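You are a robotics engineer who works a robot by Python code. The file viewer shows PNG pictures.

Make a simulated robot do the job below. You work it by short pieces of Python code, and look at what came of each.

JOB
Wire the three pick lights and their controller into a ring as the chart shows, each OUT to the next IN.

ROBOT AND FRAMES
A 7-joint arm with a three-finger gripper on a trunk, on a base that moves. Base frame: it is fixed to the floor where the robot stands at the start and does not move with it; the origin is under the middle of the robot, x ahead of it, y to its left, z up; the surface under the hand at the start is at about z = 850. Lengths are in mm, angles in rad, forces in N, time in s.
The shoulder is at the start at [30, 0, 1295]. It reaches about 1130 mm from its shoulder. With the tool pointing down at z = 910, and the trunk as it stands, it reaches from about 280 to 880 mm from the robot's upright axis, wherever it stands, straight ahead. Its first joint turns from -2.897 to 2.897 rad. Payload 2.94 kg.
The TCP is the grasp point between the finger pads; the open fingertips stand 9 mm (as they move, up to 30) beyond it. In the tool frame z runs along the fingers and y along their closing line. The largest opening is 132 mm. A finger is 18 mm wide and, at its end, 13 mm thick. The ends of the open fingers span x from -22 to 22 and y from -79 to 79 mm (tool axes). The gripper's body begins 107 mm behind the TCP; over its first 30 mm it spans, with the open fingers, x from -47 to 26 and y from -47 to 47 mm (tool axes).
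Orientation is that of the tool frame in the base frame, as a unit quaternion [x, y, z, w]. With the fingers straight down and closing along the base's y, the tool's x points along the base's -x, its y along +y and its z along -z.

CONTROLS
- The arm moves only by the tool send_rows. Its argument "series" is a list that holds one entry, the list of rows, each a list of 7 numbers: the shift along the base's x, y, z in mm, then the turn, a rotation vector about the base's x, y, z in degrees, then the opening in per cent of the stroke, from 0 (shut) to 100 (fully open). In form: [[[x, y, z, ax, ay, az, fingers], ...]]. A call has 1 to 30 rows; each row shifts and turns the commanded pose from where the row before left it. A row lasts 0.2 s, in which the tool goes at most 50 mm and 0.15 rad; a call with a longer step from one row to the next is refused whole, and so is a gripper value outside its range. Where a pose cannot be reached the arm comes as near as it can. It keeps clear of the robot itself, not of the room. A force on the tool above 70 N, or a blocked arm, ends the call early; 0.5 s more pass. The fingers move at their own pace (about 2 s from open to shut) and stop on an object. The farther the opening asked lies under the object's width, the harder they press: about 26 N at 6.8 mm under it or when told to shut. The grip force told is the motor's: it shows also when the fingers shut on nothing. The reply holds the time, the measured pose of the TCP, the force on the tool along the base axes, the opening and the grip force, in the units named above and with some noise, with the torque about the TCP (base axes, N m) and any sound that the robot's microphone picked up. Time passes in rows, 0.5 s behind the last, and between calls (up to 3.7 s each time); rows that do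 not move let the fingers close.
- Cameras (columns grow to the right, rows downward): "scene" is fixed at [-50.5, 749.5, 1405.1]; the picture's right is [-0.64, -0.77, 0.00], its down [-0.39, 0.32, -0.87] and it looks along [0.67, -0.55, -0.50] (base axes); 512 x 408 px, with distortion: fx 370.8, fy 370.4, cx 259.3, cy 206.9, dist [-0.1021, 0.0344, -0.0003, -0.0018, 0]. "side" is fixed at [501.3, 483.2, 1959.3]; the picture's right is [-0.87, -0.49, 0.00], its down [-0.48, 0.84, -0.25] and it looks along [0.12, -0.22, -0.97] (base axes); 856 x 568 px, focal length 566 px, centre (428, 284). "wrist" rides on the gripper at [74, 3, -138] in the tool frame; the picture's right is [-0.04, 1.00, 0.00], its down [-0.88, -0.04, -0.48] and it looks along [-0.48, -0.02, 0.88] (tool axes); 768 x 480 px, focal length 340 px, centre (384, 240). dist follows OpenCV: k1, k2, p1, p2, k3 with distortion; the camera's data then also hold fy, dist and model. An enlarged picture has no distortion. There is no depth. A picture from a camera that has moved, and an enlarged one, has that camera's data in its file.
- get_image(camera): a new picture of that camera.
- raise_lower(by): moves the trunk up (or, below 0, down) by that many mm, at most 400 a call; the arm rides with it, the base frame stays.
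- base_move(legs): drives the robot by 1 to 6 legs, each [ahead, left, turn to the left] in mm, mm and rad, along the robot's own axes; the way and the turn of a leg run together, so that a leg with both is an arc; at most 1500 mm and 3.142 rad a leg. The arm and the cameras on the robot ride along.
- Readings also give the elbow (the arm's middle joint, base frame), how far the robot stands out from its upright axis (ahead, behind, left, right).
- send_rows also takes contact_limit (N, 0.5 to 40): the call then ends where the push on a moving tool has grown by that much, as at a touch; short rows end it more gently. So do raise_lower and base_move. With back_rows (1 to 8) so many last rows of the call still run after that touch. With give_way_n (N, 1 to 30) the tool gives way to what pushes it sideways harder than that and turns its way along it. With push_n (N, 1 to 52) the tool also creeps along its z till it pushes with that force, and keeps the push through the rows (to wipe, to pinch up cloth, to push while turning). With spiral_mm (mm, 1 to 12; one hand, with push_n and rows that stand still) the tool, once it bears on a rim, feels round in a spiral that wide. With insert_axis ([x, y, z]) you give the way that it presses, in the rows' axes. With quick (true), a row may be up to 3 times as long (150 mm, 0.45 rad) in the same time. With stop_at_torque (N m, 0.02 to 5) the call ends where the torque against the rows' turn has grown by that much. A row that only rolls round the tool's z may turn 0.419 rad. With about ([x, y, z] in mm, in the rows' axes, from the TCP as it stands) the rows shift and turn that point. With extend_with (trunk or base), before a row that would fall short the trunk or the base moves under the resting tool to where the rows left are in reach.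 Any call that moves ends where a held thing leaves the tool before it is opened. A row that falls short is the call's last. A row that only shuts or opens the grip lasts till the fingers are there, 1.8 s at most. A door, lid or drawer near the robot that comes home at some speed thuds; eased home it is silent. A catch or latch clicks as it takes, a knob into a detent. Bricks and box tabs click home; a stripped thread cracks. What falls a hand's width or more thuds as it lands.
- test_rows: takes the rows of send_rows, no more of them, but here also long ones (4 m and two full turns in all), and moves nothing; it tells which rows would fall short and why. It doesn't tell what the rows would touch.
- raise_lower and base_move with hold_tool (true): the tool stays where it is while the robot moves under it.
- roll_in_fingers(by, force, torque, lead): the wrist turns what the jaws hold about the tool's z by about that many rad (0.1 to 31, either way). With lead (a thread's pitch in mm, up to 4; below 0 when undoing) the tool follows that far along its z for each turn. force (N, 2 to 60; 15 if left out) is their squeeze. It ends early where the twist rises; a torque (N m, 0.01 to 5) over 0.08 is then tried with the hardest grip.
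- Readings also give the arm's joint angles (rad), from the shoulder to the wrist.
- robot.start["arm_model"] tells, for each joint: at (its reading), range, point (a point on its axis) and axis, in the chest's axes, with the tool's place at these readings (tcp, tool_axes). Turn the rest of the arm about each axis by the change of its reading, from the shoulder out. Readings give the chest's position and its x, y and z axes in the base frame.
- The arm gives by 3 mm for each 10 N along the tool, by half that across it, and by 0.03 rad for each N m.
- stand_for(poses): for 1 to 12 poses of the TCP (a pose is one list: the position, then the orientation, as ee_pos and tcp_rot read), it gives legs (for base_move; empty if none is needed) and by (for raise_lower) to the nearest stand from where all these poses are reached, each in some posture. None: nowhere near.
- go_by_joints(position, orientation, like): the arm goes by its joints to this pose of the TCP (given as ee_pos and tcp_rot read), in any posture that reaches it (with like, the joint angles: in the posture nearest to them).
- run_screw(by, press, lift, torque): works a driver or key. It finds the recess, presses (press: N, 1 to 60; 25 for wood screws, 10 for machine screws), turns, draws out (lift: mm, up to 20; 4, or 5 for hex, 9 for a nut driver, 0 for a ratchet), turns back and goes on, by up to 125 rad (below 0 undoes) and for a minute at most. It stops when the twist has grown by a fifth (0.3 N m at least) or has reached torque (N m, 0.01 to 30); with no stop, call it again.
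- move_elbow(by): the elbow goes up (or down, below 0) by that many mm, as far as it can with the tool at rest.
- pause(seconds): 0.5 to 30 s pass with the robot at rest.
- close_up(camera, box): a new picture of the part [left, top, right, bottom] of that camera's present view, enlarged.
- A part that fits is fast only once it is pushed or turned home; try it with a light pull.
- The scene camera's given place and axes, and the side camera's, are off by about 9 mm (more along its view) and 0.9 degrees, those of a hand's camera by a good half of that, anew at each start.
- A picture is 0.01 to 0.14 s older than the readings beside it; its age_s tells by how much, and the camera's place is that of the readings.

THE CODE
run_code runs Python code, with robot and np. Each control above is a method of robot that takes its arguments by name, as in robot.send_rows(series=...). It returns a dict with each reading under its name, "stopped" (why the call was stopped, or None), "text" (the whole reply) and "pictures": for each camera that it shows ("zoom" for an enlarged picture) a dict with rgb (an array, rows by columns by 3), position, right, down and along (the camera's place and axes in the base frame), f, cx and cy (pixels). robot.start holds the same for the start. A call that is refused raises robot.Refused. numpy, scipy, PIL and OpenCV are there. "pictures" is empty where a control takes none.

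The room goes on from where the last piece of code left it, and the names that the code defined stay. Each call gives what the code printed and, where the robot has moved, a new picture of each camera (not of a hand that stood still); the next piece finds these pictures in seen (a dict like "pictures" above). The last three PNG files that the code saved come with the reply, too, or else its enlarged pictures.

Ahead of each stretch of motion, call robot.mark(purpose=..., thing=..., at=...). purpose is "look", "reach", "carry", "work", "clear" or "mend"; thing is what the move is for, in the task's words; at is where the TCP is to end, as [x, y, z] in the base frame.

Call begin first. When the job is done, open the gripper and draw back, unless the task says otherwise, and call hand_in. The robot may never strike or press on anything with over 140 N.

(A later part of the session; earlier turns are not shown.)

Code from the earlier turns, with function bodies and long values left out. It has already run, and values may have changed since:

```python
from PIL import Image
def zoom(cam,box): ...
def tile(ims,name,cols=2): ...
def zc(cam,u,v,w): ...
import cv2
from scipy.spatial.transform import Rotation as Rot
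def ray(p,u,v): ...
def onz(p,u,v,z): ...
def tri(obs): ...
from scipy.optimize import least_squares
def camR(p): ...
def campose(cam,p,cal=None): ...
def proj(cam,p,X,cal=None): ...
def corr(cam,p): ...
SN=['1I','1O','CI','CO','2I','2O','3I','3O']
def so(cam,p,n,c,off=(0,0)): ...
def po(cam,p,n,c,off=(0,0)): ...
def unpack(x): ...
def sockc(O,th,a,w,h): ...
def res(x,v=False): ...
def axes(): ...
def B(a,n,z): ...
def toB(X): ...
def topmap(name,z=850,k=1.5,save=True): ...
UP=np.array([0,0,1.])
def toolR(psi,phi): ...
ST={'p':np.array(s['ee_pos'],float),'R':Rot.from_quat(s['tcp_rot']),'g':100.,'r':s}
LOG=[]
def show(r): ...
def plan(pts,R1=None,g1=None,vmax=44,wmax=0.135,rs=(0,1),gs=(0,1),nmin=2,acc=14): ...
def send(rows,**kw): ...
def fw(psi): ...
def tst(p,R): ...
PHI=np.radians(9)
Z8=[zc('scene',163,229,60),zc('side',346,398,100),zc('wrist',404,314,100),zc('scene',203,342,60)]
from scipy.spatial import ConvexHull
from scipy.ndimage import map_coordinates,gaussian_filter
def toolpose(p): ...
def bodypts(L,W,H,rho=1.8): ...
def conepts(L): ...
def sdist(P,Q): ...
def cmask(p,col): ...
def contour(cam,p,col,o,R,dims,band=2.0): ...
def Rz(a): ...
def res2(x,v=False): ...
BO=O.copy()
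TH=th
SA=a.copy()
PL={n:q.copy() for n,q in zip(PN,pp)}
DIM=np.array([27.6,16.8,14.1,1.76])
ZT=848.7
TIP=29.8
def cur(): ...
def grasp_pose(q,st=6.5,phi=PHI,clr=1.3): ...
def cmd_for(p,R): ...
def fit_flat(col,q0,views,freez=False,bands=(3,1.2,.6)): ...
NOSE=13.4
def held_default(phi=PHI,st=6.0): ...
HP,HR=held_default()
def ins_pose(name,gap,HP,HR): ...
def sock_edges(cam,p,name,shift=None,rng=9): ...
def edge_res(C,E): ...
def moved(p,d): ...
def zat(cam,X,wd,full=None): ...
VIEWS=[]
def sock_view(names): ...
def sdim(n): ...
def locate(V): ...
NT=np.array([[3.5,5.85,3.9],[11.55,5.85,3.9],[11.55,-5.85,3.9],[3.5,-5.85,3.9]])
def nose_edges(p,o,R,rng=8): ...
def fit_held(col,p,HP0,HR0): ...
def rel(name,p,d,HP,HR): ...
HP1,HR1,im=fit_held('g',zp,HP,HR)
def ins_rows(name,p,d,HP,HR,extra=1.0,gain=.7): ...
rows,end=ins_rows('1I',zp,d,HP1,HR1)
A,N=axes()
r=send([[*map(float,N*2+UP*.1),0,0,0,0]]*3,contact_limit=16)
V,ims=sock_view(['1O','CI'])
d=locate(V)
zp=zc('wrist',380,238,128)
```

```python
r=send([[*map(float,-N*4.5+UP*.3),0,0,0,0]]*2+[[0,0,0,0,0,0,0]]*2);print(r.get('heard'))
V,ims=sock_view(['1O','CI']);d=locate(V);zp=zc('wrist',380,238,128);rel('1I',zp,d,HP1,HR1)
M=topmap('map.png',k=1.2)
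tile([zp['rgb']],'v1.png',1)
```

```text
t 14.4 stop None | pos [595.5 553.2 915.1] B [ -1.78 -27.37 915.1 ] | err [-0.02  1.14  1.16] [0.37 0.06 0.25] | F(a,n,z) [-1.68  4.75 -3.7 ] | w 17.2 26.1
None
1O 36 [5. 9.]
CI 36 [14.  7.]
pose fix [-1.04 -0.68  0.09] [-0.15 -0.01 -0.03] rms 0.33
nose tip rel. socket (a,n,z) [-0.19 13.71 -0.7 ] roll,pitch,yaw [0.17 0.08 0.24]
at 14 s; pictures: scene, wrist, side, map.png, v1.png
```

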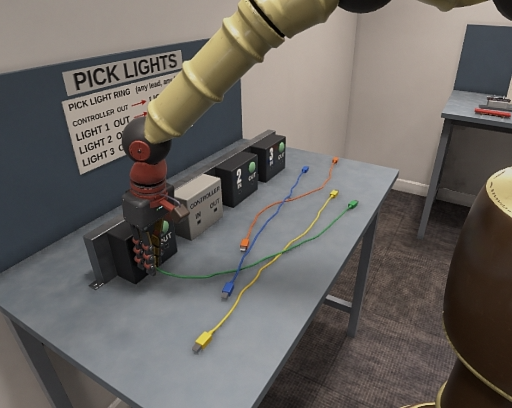

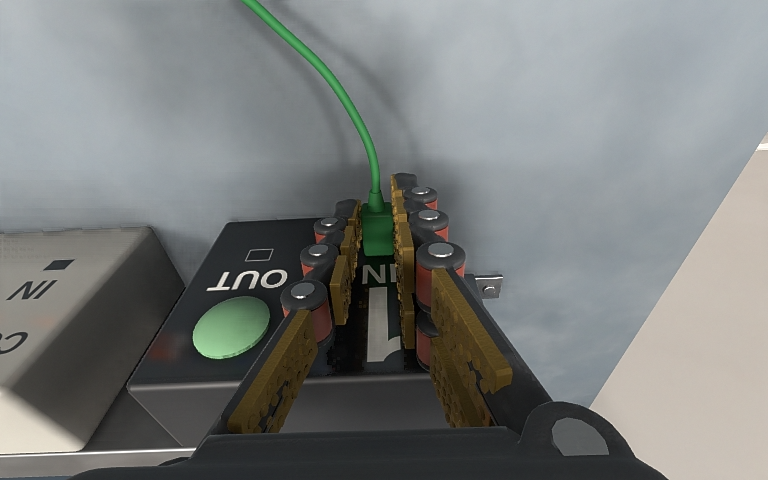

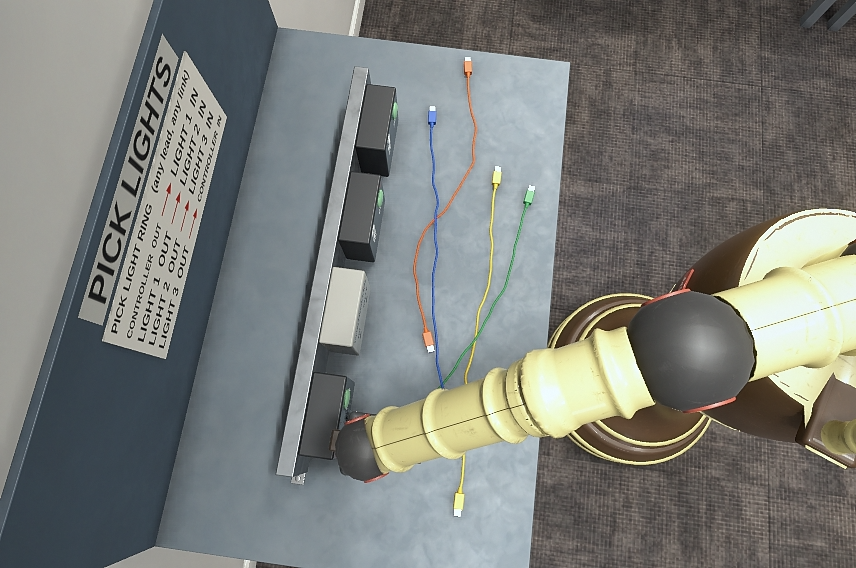

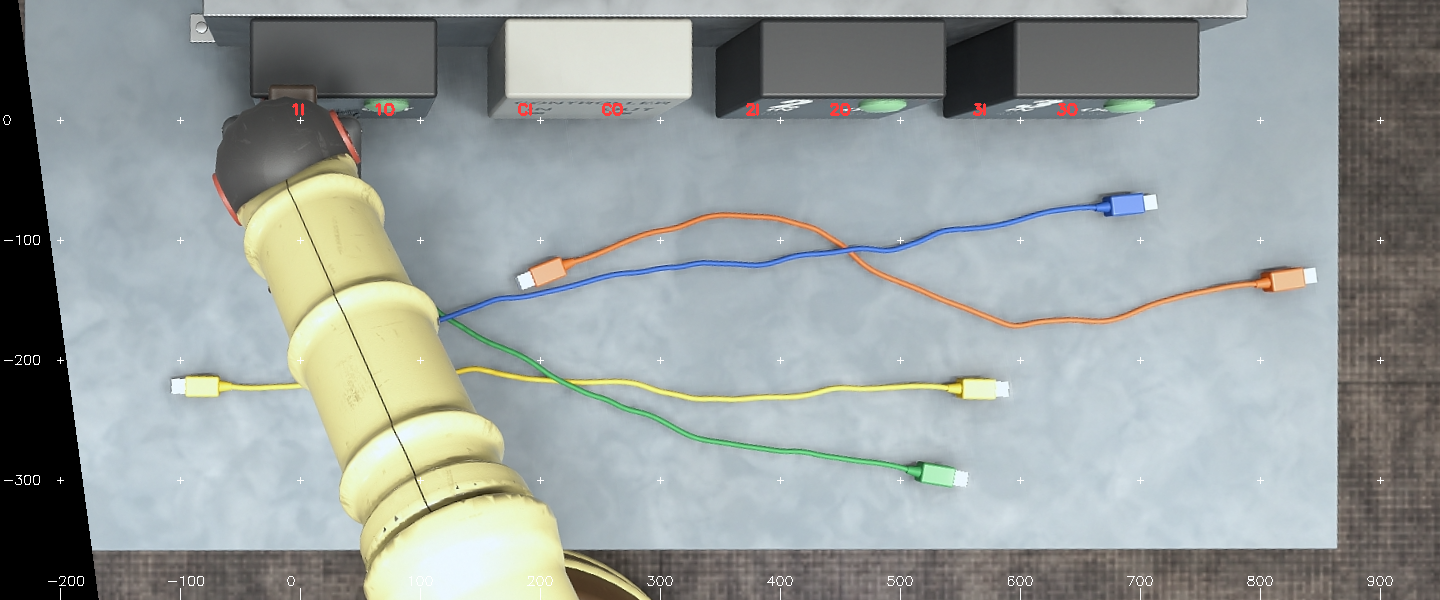

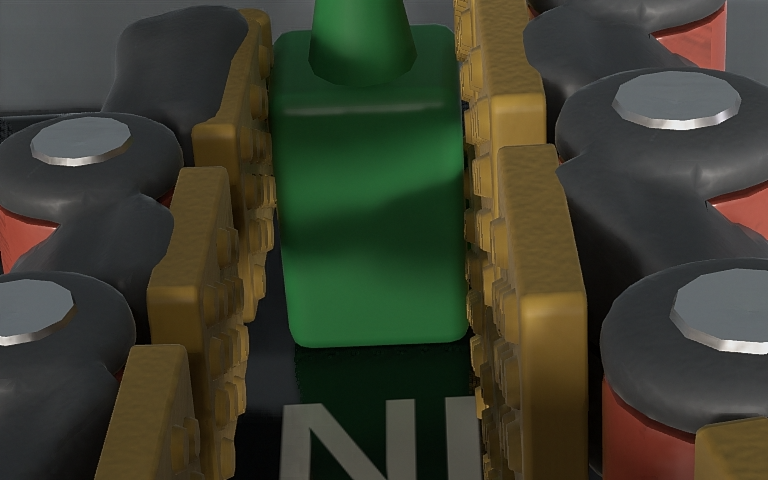

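```python
ZP=855.9
PQ={n:np.r_[q[:2]-fw(q[2])[:2]*11.6,ZP,q[2]] for n,q in PL.items()}
def refit(n,cams=('scene','side'),bands=(6,3,1.5,.8)):
    vs=[(c,zat(c,PQ[n][:3]-fw(PQ[n][3])*10,{'scene':76,'side':142,'wrist':128}[c])) for c in cams]
    PQ[n]=fit_flat(n[0],PQ[n],vs,bands=bands);ims=[]
    for c,p in vs:
        im=p['rgb'].copy();P=proj(c,p,PQ[n][:3]+bodypts(*DIM)@Rz(PQ[n][3]).T)
        cv2.polylines(im,[np.round(P[ConvexHull(P).vertices]).astype(np.int32)],True,(255,0,255),1);ims.append(im)
    return ims
print(PQ['bL']);refit('bL',('scene',))
OFF=np.array([-1.3,-.3,2.0]) # usual true minus commanded position
def leave_and_hover(n,thing,prev,zs=975,st=6.0):
    pg,Rg=grasp_pose(PQ[n],st=st,clr=1.8);hv=pg+UP*32-OFF;A,N=axes()
    robot.mark(purpose='clear',thing=prev,at=ST['p'].tolist())
    send([[0,0,0,0,0,0,23]])
    robot.mark(purpose='reach',thing=thing,at=pg.tolist())
    p1=ST['p']-N*14;p1[2]=zs;p2=hv.copy();p2[2]=zs-10
    rows=plan([p1,p2,hv],Rg,23,rs=(.12,.95));print(len(rows));return send(rows)
r=leave_and_hover('bL','left plug of the blue lead','green lead in LIGHT 1 IN')
ims=refit('bL',('wrist',));tile(ims+[zc('scene',152,265,76)['rgb']],'v1.png')
```

```text
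[461.7  456.85 855.9    2.1 ]
fit [462.94 457.09 855.9 ] 126.61145383514504 B [  38.99 -185.95  855.9 ] rms 0.45 [178]
t 16.1 stop None | pos [595.7 552.1 915. ] B [ -0.69 -27.59 915.  ] | err [0.18 0.04 1.06] [0.27 0.05 0.1 ] | F(a,n,z) [ 0.11  0.28 -0.7 ] | w 30.2 0.1
18
t 20.0 stop None | pos [477.7 434.2 915.4] B [  65.7  -180.62  915.4 ] | err [-2.45 -2.11  2.05] [ 0.02  0.37 -0.13] | F(a,n,z) [-0.04 -0.09  0.6 ] | w 30.2 0.0
fit [461.03 459.1  855.9 ] 126.12583890630356 B [  36.42 -186.99  855.9 ] rms 0.51 [722]
at 20 s; pictures: scene, wrist, side, v1.png
```

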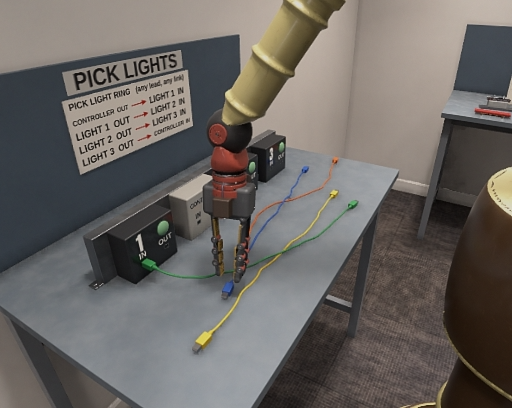

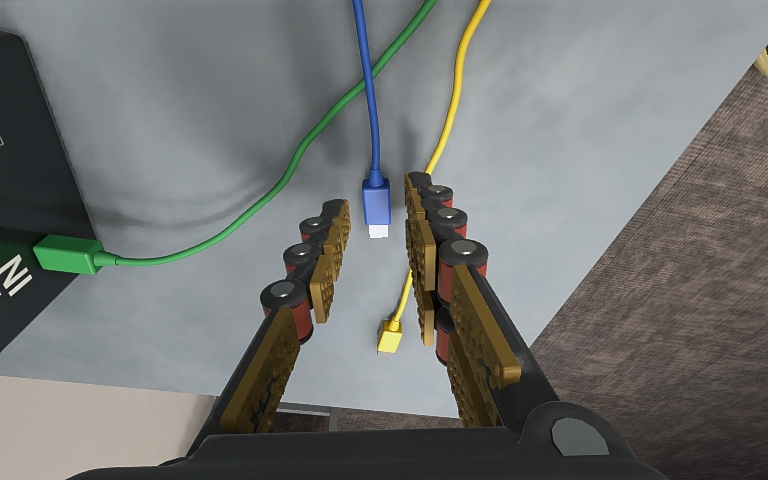

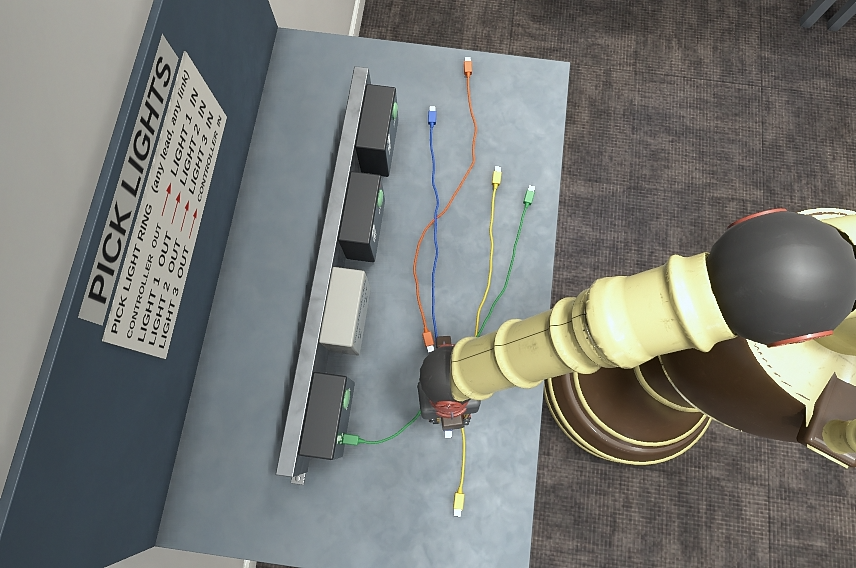

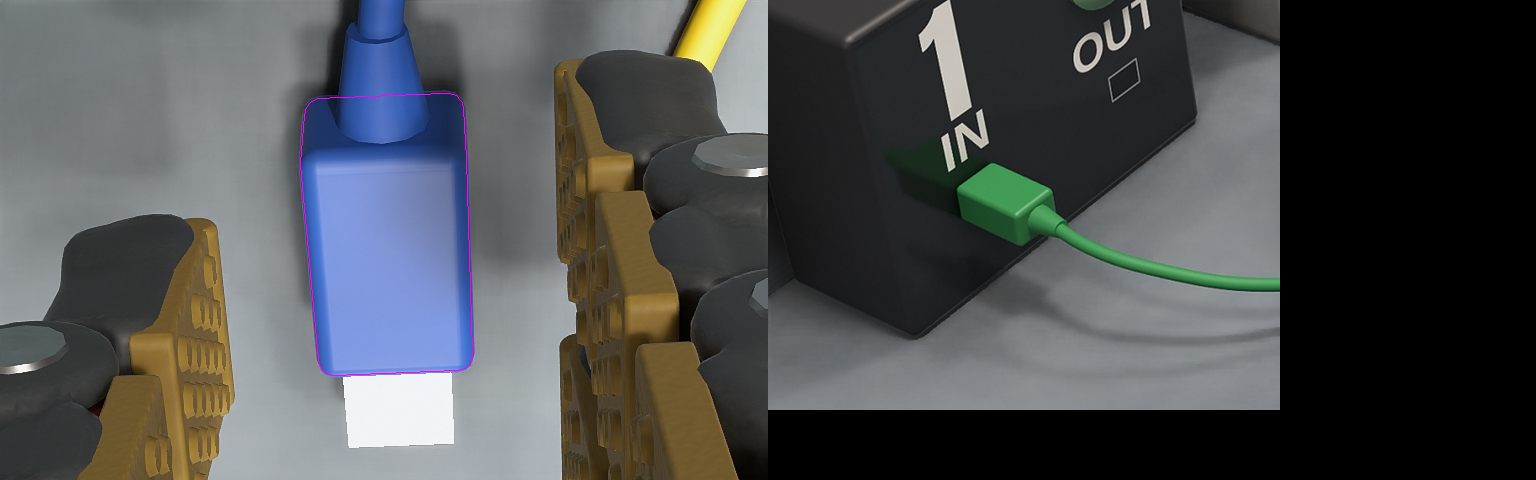

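```python
def onface(cam,p,u,v,n0=0):
    o,d=ray(corr(cam,p),u,v);A,N=axes();return toB(o+d*(n0-toB(o)[1])/(d@N))
print('lamp',[onface('scene',Z8[0],u,v,-2.3) for u,v in[(270,138),(246,262),(304,180),(213,222)]])
def descend(n,phi,st=5.7,g=19,clr=1.6):
    pg,Rg=grasp_pose(PQ[n],st=st,phi=phi,clr=clr);pc,Rc=cmd_for(pg,Rg)
    r=send(plan([pc+[0,0,18],pc],Rc,g,rs=(0,.6),gs=(0,.5)))
    return check_grasp(n,phi,st,clr)
def check_grasp(n,phi,st,clr):
    zp=zc('wrist',380,238,128);ot,Rt=toolpose(zp);out=[]
    for fz in(False,True):
        q=fit_flat(n[0],PQ[n],[('wrist',zp)],fz);t=Rz(q[3]).T@(ot+Rt@[-.15,.2,TIP]-q[:3]);out.append(t)
    t=np.mean(out,0);want=np.array([st-DIM[0],0,ZT+22*np.sin(phi)+clr-ZP]);print('tip in plug',out,'want',want,'yaw err',np.degrees(np.arctan2(-Rt[0,1],Rt[1,1])-q[3]))
    Image.fromarray(zp['rgb']).save('v1.png');return Rz(q[3])@(want-t)
P12=np.radians(12)
fix=descend('bL',P12);print(fix)
```

```text
lamp [array([ 73.84,  -2.3 , 956.56]), array([ 58.85,  -2.3 , 925.98]), array([ 83.32,  -2.3 , 938.05]), array([ 50.19,  -2.3 , 943.72])]
t 20.8 stop None | pos [476.3 438.5 883.5] B [  61.19 -180.34  883.5 ] | err [-3.15 -0.32  3.41] [-0.05  0.5  -0.03] | F(a,n,z) [-1.5  -0.27  5.3 ] | w 25.1 0.4
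fit [460.62 457.15 855.9 ] 126.05108936390113 B [  38.09 -188.08  855.9 ] rms 0.8 [693]
fit [460.89 456.76 856.43] 126.02644368670425 B [  38.55 -187.98  856.43] rms 0.81 [693]
tip in plug [array([-19.44,   0.2 ,  -0.7 ]), array([-18.97,   0.17,  -1.22])] want [-21.9    0.    -1.03] yaw err 0.2284515783361281
[ 1.73 -2.07 -0.06]
at 21 s; pictures: scene, wrist, side, v1.png
```

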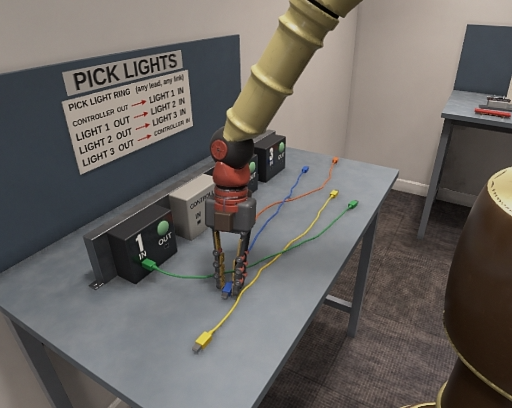

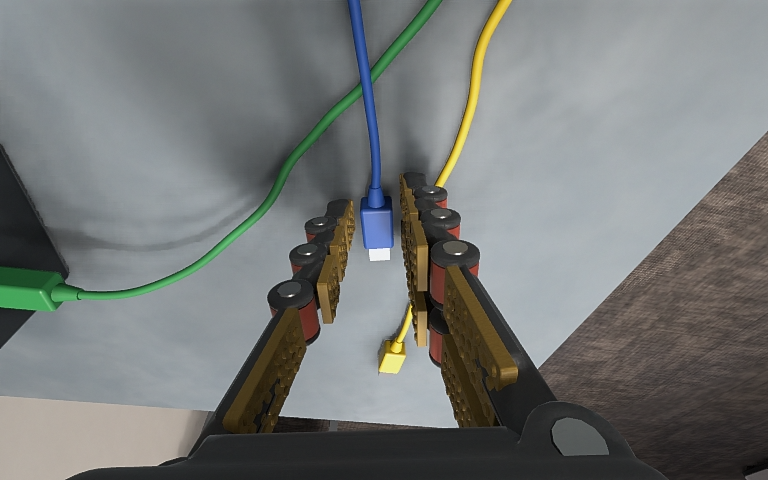

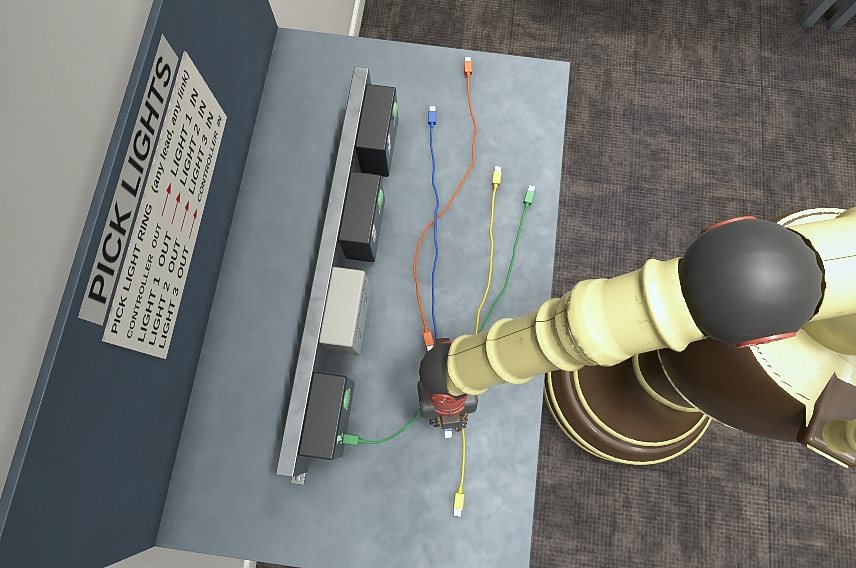

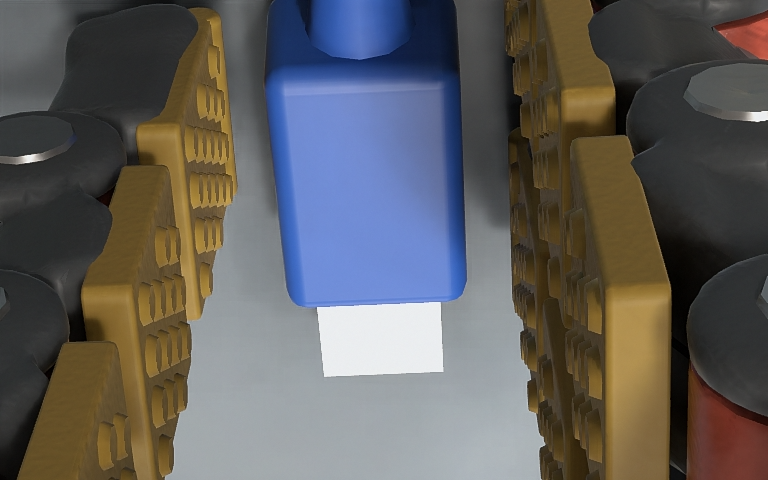

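```python
def close_on(n,fix,phi):
    r=send([[*map(float,fix),0,0,0,ST['g']],[0,0,0,0,0,0,0],[0,0,0,0,0,0,0]])
    Rt=toolR(0,phi).as_matrix();HP=np.array([-.15,.2,TIP])+Rt.T@np.array([21.9,0,ZP-(ZT+22*np.sin(phi)+2.3)]);HR=Rt.T
    zp=zc('wrist',380,234,128);HP1,HR1,im=fit_held(n[0],zp,HP,HR);Image.fromarray(im).save('v1.png')
    print('plug front from tip',HR1.T@(HP1-[-.15,.2,TIP]));return HP1,HR1
HP,HR=close_on('bL',fix*.9+[0,0,2.4],P12)
```

```text
t 22.2 stop None | pos [477.5 436.6 883.2] B [  63.4  -179.92  883.2 ] | err [-3.5  -0.36  0.77] [-0.2   0.44  0.13] | F(a,n,z) [-0.04 -0.09  0.3 ] | w 17.6 26.0
held dev [ 0.23 -0.24  0.64] [ 0.13  1.06 -0.34] rms 0.9 0.57 123 30
plug front from tip [22.11 -0.11  1.37]
at 22 s; pictures: scene, wrist, side, v1.png
```

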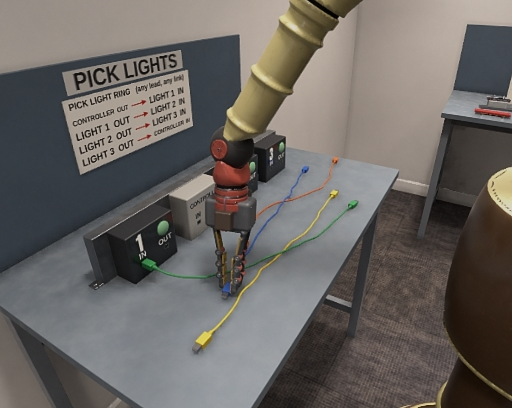

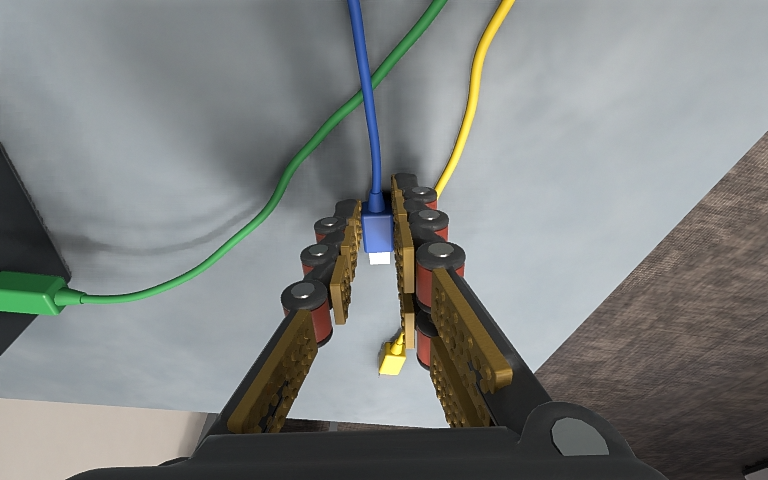

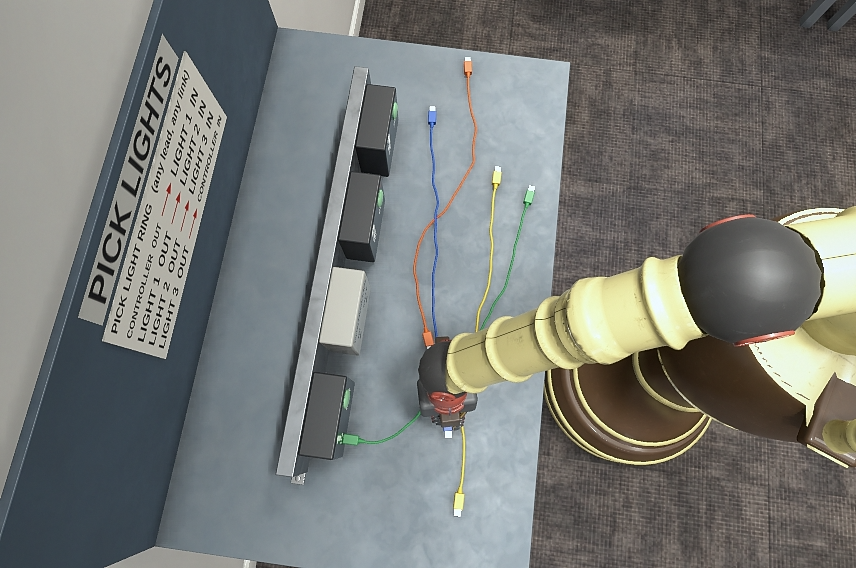

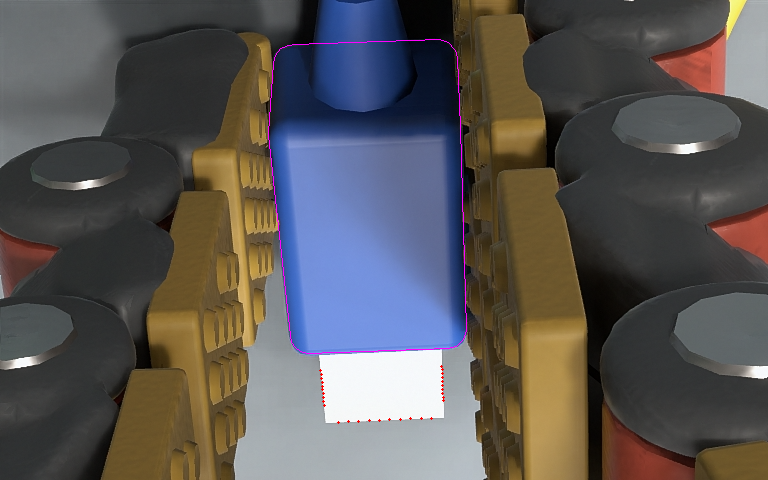

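```python
def carry(name,via,phi,thing,rs=(.08,.9),vmax=38,gap=9):
    pi_,Ri=ins_pose(name,gap,HP,toolR(0,phi).as_matrix().T);pc=pi_-OFF-UP*.5
    robot.mark(purpose='carry',thing=thing,at=pi_.tolist())
    rows=plan([B(*v) for v in via]+[pc],Ri,rs=rs,vmax=vmax);print(len(rows));return send(rows)
def measure(name,others,col,phi):
    global HP,HR,d,zp
    V,ims=sock_view([name]+others);d=locate(V);VIEWS.append(V)
    zp=zc('wrist',380,238,128);HP,HR,im=fit_held(col,zp,HP,toolR(0,phi).as_matrix().T);rel(name,zp,d,HP,HR)
    tile([i[:,184:584] for i in [im]+ims],'v1.png',4)
r=carry('2O',[(68,-176,960),(170,-90,1005),(380,-65,985),(448,-70,922)],P12,'blue lead to LIGHT 2 OUT',rs=(.05,.55))
measure('2O',['2I','3I'],'b',P12)
```

```text
23
t 23.7 stop stopped in row 5: the held thing left the tool; the commanded pose is now the measured one | pos [507.8 417.4 963.2] B [  92.37 -158.78  963.2 ] | err [-232.61  292.09   48.57] [ 0.05  0.01 82.94] | F(a,n,z) [ 0.44  0.58 -0.1 ] | w 0.2 20.5
Traceback (most recent call last):
  File "code24", line 12, in <module>
    measure('2O',['2I','3I'],'b',P12)
    ~~~~~~~^^^^^^^^^^^^^^^^^^^^^^^^^^
  File "code24", line 8, in measure
    V,ims=sock_view([name]+others);d=locate(V);VIEWS.append(V)
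                                     ~~~~~~^^^
  File "code16", line 56, in locate
    so_=least_squares(f,np.zeros(6),loss='soft_l1',x_scale=PS);print('pose fix',so_.x[:3],np.degrees(so_.x[3:]),'rms',round(1.5*np.std(so_.fun[:-6]),2));return so_.x
  File "code16", line 55, in <lambda>
    f=lambda d:np.r_[np.concatenate([edge_res(proj('wrist',moved(p,d),sockc(BO,TH,SA[SN.index(n)],*sdim(n))),E) for n,p,E in V])/1.5,d/PS]
                     ~~~~~~~~~~~~~~^^^^^^^^^^^^^^^^^^^^^^^^^^^^^^^^^^^^^^^^^^^^^^^^^^^^^^^^^^^^^^^^^^^^^^^^^^^^^^^^^^^^^^^^^^^^^
ValueError: need at least one array to concatenate
at 24 s; pictures: scene, wrist, side
```

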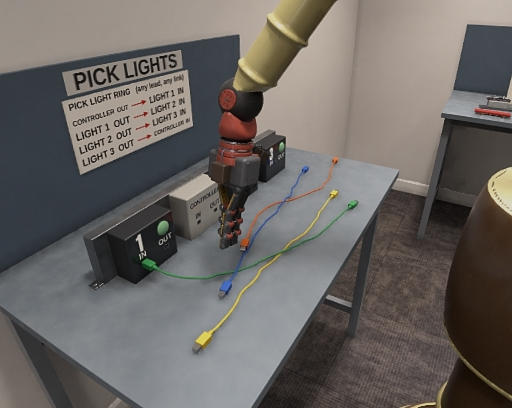

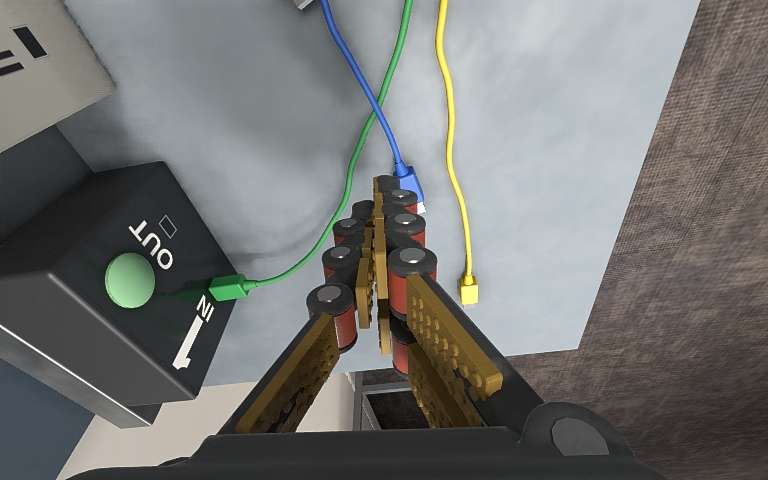

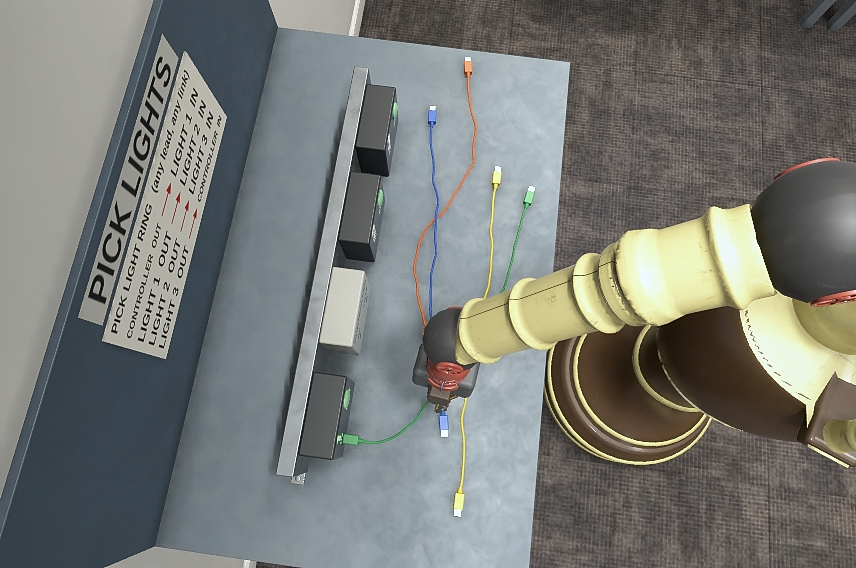

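```python
print(r['text']);print(LOG[-2]['text'])
def resync(r):
    ST['p']=np.array(r['ee_pos'],float);ST['R']=Rot.from_quat(r['tcp_rot'])
resync(r)
_send=send
def send(rows,**kw):
    r=_send(rows,**kw)
    if r['stopped']: resync(r)
    for l in r['text'].splitlines():
        if l.startswith('heard'):print(l)
    return r
ims=refit('bL',('scene','side'),bands=(9,5,3,1.5,.8))
z2=zc('scene',230,228,70);z3=zc('wrist',385,205,128)
tile([cv2.resize(z2['rgb'],None,fx=1.38,fy=1.38,interpolation=cv2.INTER_CUBIC),z3['rgb']]+ims,'v1.png')
```

```text
time: 23.7
ee_pos: [507.8, 417.4, 963.2]
tcp_rot: [0.786, -0.609, -0.083, -0.064]
wrist_force: [0.7, -0.2, -0.1]
moment: [0.0, 0.0, -0.04]
gripper_width: 0.2
finger_force: 20.5
joint angles: [-0.635, 0.503, 0.66, 1.356, 0.37, 0.571, -1.496]
elbow: [298.3, 195.5, 1541.4]
joints allow a turn about the tool's z of: [4.538, -1.571]
trunk travel left (down, up): [-358.0, 182.0]
robot x, y, heading: [0.7, 1.7, -0.001]
stands out: [584.0, 270.0, 444.0, 270.0]
chest position: [6.1, 4.8, 1292.4]
chest axes: [[1.0, 0.0, -0.0046], [0.0, 1.0, -0.004], [0.0046, 0.004, 1.0]]
stopped in row 5: the held thing left the tool; the commanded pose is now the measured one
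time: 22.2
ee_pos: [477.5, 436.6, 883.2]
tcp_rot: [0.888, -0.449, -0.094, -0.044]
wrist_force: [-0.1, 0.0, 0.3]
mean force: [0.24, -0.13, 0.12]
moment: [0.01, 0.03, -0.03]
gripper_width: 17.6
finger_force: 26.0
joint angles: [-0.681, 0.654, 0.695, 1.243, 0.394, 0.576, -1.855]
elbow: [310.8, 231.9, 1482.6]
joints allow a turn about the tool's z of: [4.887, -1.222]
trunk travel left (down, up): [-358.0, 182.0]
robot x, y, heading: [0.7, 1.7, -0.001]
stands out: [574.0, 270.0, 465.0, 270.0]
chest position: [5.4, 5.2, 1292.6]
chest axes: [[1.0, 0.0, -0.0046], [0.0, 1.0, -0.0043], [0.0046, 0.0043, 1.0]]
fit [484.53 436.78 855.9 ] 303.6815588195466 B [  65.81 -173.32  855.9 ] rms 1.06 [185, 213]
at 24 s; pictures: v1.png
```

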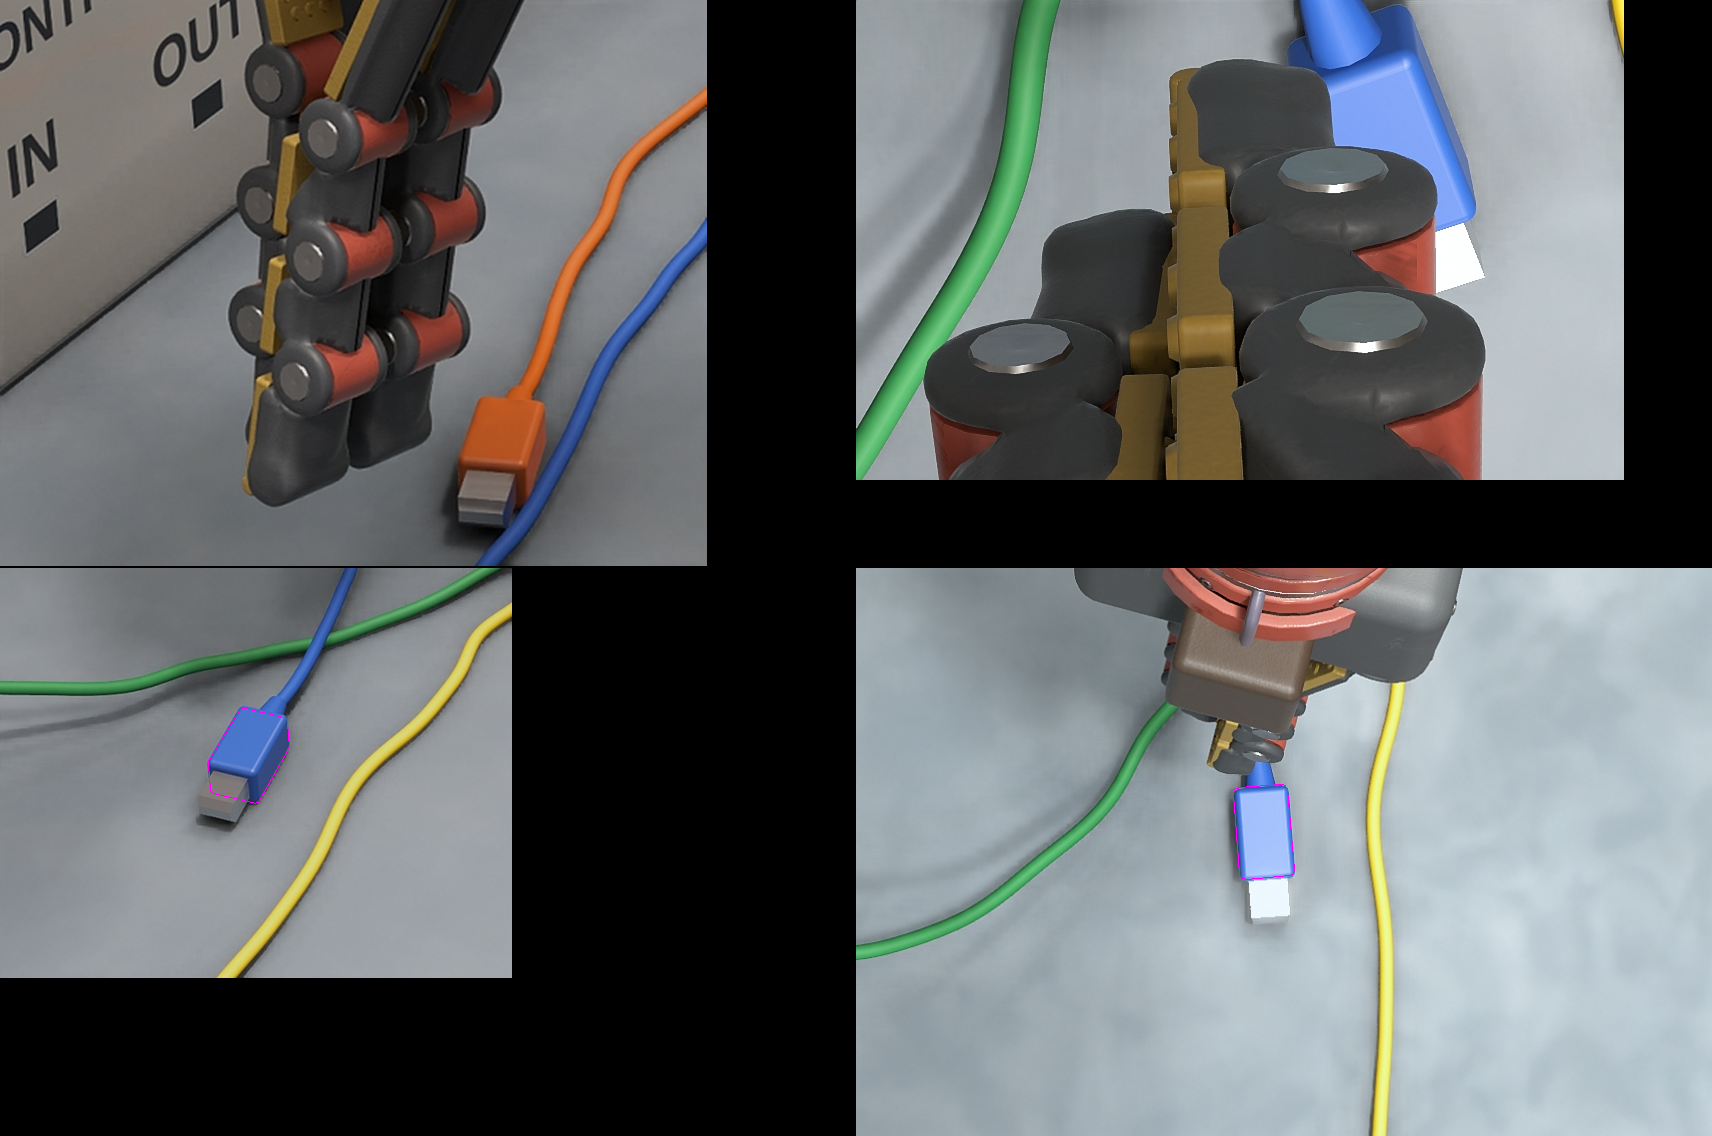

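```python
q=PQ['bL'];PQ['bL']=np.r_[q[:3]-fw(q[3])*DIM[0],q[3]-np.pi];print(PQ['bL'],toB(PQ['bL'][:3]))
zz=z3;print('nose corner',onz(corr('wrist',z3),1484-856,277,859.8),PQ['bL'][:3]+Rz(PQ['bL'][3])@NT[1])
pg,Rg=grasp_pose(PQ['bL'],st=6.1,phi=PHI,clr=3.4);pc,Rc=cmd_for(pg,Rg)
robot.mark(purpose='mend',thing='left plug of the blue lead',at=pg.tolist())
rows=plan([pc+[0,0,50],pc],Rc,22,rs=(0,.65),gs=(0,.05),vmax=22,acc=11);print(len(rows))
r=send(rows)
fix=check_grasp('bL',PHI,6.1,1.9);print(fix)
```

```text
[469.22 459.74 855.9    2.16] [  38.83 -179.14  855.9 ]
nose corner [457.07 466.36 859.8 ] [457.95 466.11 859.8 ]
7
t 25.3 stop None | pos [484.8 438.5 883.7] B [  64.31 -172.43  883.7 ] | err [ 0.42 -0.23 -0.19] [0.07 0.42 0.04] | F(a,n,z) [-0.17 -0.15 -0.3 ] | w 28.9 0.1
fit [468.04 461.11 855.9 ] 123.40204726720816 B [  37.13 -179.73  855.9 ] rms 1.12 [807]
fit [468.1  461.01 856.05] 123.39997223236682 B [  37.25 -179.71  856.05] rms 1.13 [807]
tip in plug [array([-22.68,  -0.2 ,   0.12]), array([-22.56,  -0.21,  -0.03])] want [-21.5    0.    -1.86] yaw err 0.260772991394093
[-0.79  0.82 -1.91]
at 25 s; pictures: scene, wrist, side, v1.png
```

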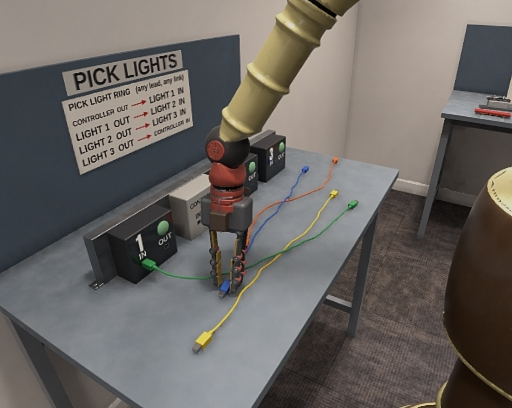

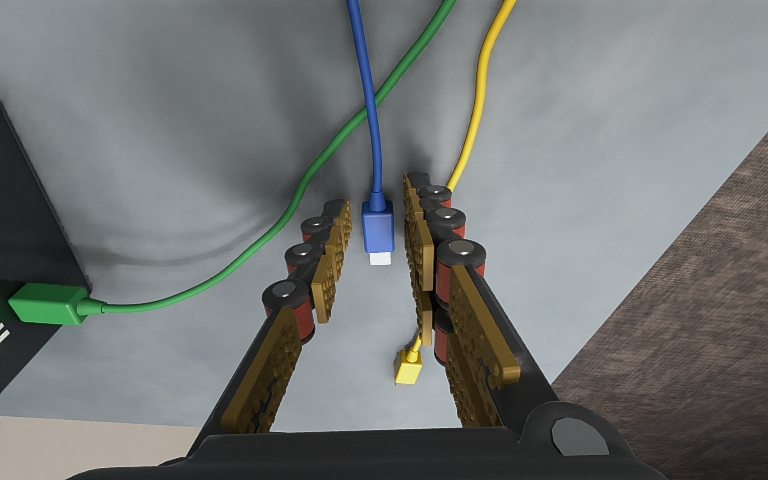

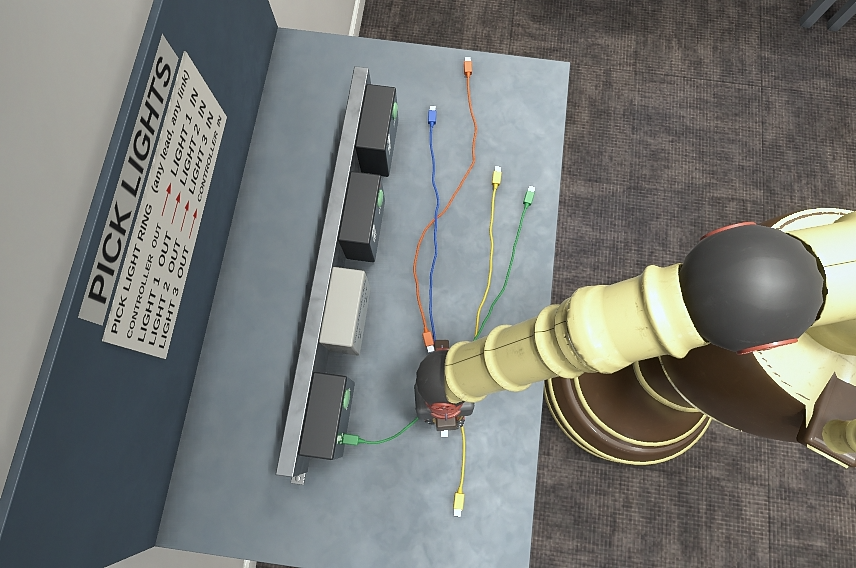

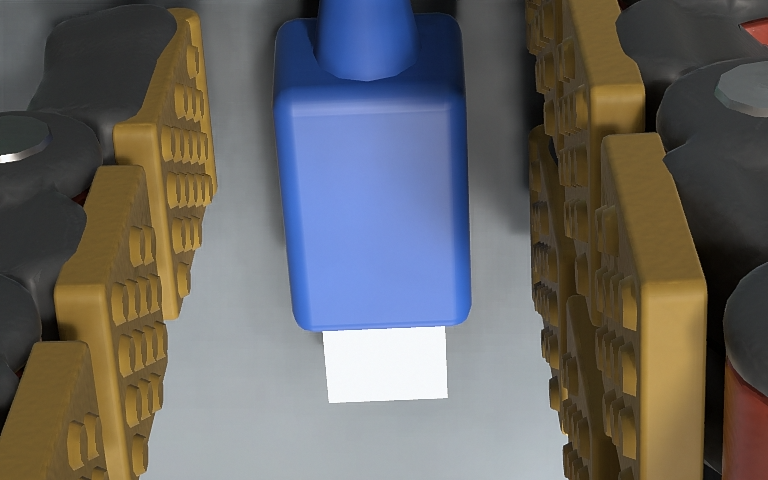

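```python
def close_on(n,fix,phi):
    r=send([[*map(float,fix),0,0,0,ST['g']],[0,0,0,0,0,0,GS],[0,0,0,0,0,0,GS]])
    Rt=toolR(0,phi).as_matrix();HP=np.array([-.15,.2,TIP])+Rt.T@np.array([21.7,0,ZP-(ZT+22*np.sin(phi)+1.6)]);HR=Rt.T
    zp=zc('wrist',380,238,128);HP1,HR1,im=fit_held(n[0],zp,HP,HR);Image.fromarray(im).save('v1.png')
    print('plug front from tip',HR.T@(HP1-[-.15,.2,TIP]));return HP1,HR1
GS=0
HP,HR=close_on('bL',np.array([-.45,.4,-2.1]),PHI)
```

```text
t 26.8 stop None | pos [484.5 438.4 883.2] B [  64.29 -172.75  883.2 ] | err [ 0.57 -0.73  1.41] [0.27 0.05 0.16] | F(a,n,z) [-0.35 -0.08 -0.3 ] | w 16.9 26.4
held dev [ 0.51  0.01 -0.13] [0.42 1.75 0.23] rms 1.23 0.6 124 30
plug front from tip [22.21  0.01  2.03]
at 27 s; pictures: scene, wrist, side, v1.png
```

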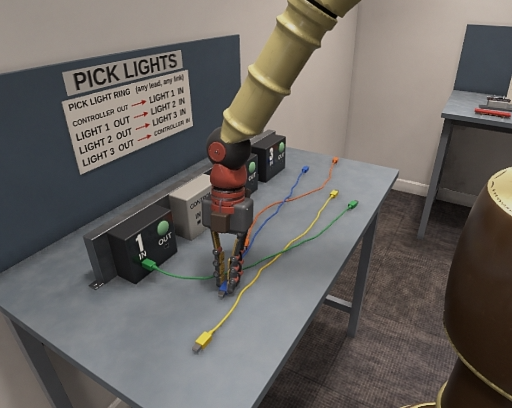

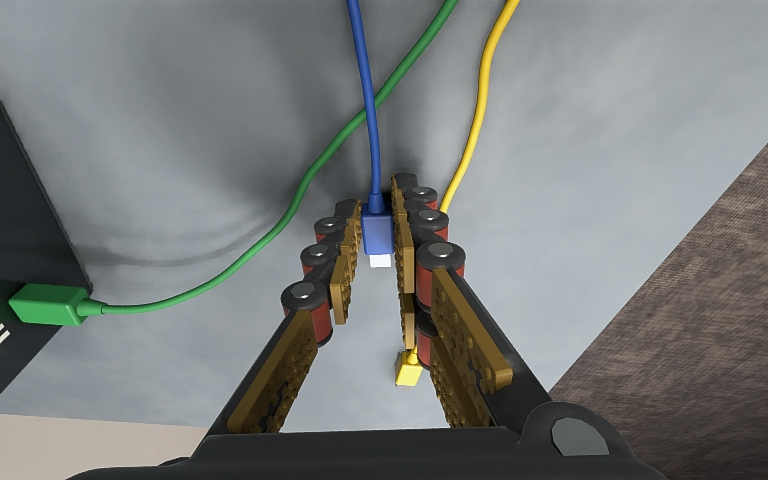

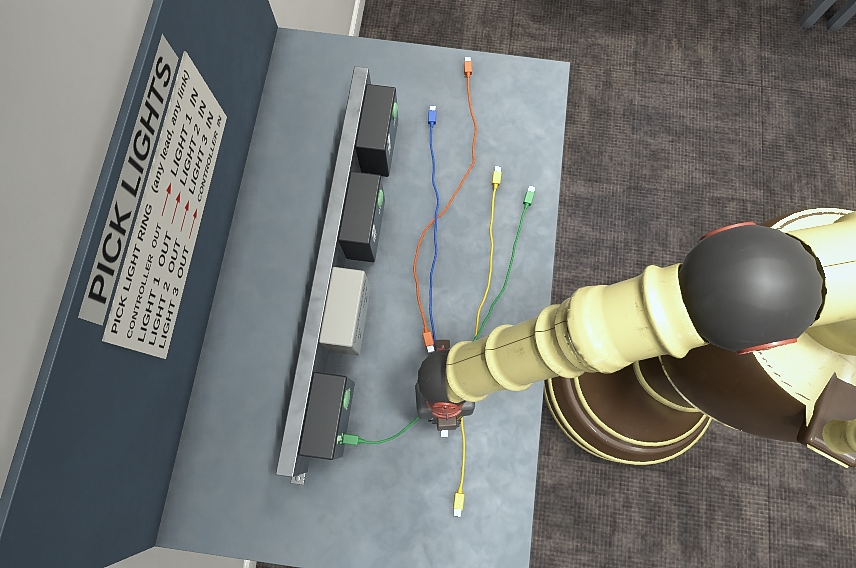

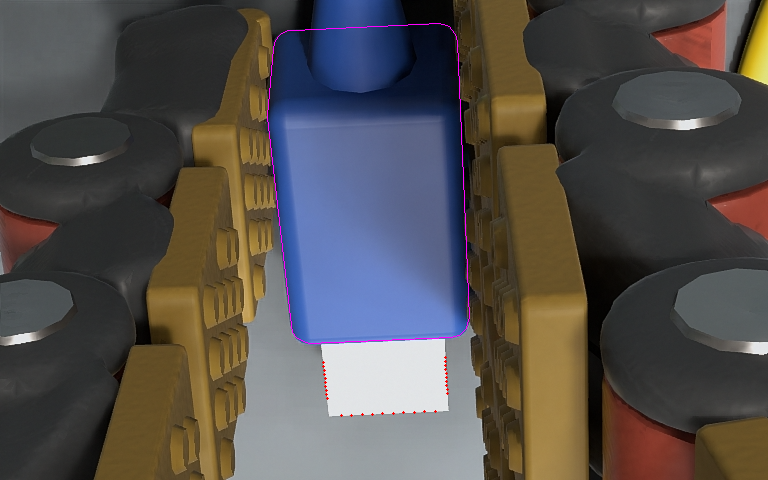

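```python
OFF=np.array([0.5,-.5,1.0])
r=carry('2O',[(68,-170,940),(170,-85,970),(380,-68,955),(448,-72,920)],PHI,'blue lead to LIGHT 2 OUT',rs=(.04,.58),vmax=30,gap=10)
if not r['stopped']: measure('2O',['2I','3I'],'b',PHI)
```

```text
23
t 31.8 stop None | pos [739.5 125.7 915.1] B [448.74 -50.25 915.1 ] | err [0.39 0.26 0.24] [-0.31 -0.05  0.08] | F(a,n,z) [-0.36  0.46  0.3 ] | w 16.9 25.6
2O 36 [ 1. 16.]
2I 36 [ 1. 17.]
3I 36 [ 0. 19.]
pose fix [-1.2  -0.72 -1.16] [-0.05  0.08 -0.04] rms 0.1
held dev [-0.21 -0.07  0.33] [0.2  2.71 0.98] rms 1.54 0.85 128 30
nose tip rel. socket (a,n,z) [ -0.87 -10.66  -1.9 ] roll,pitch,yaw [-0.2   2.88  0.96]
at 32 s; pictures: scene, wrist, side, v1.png
```

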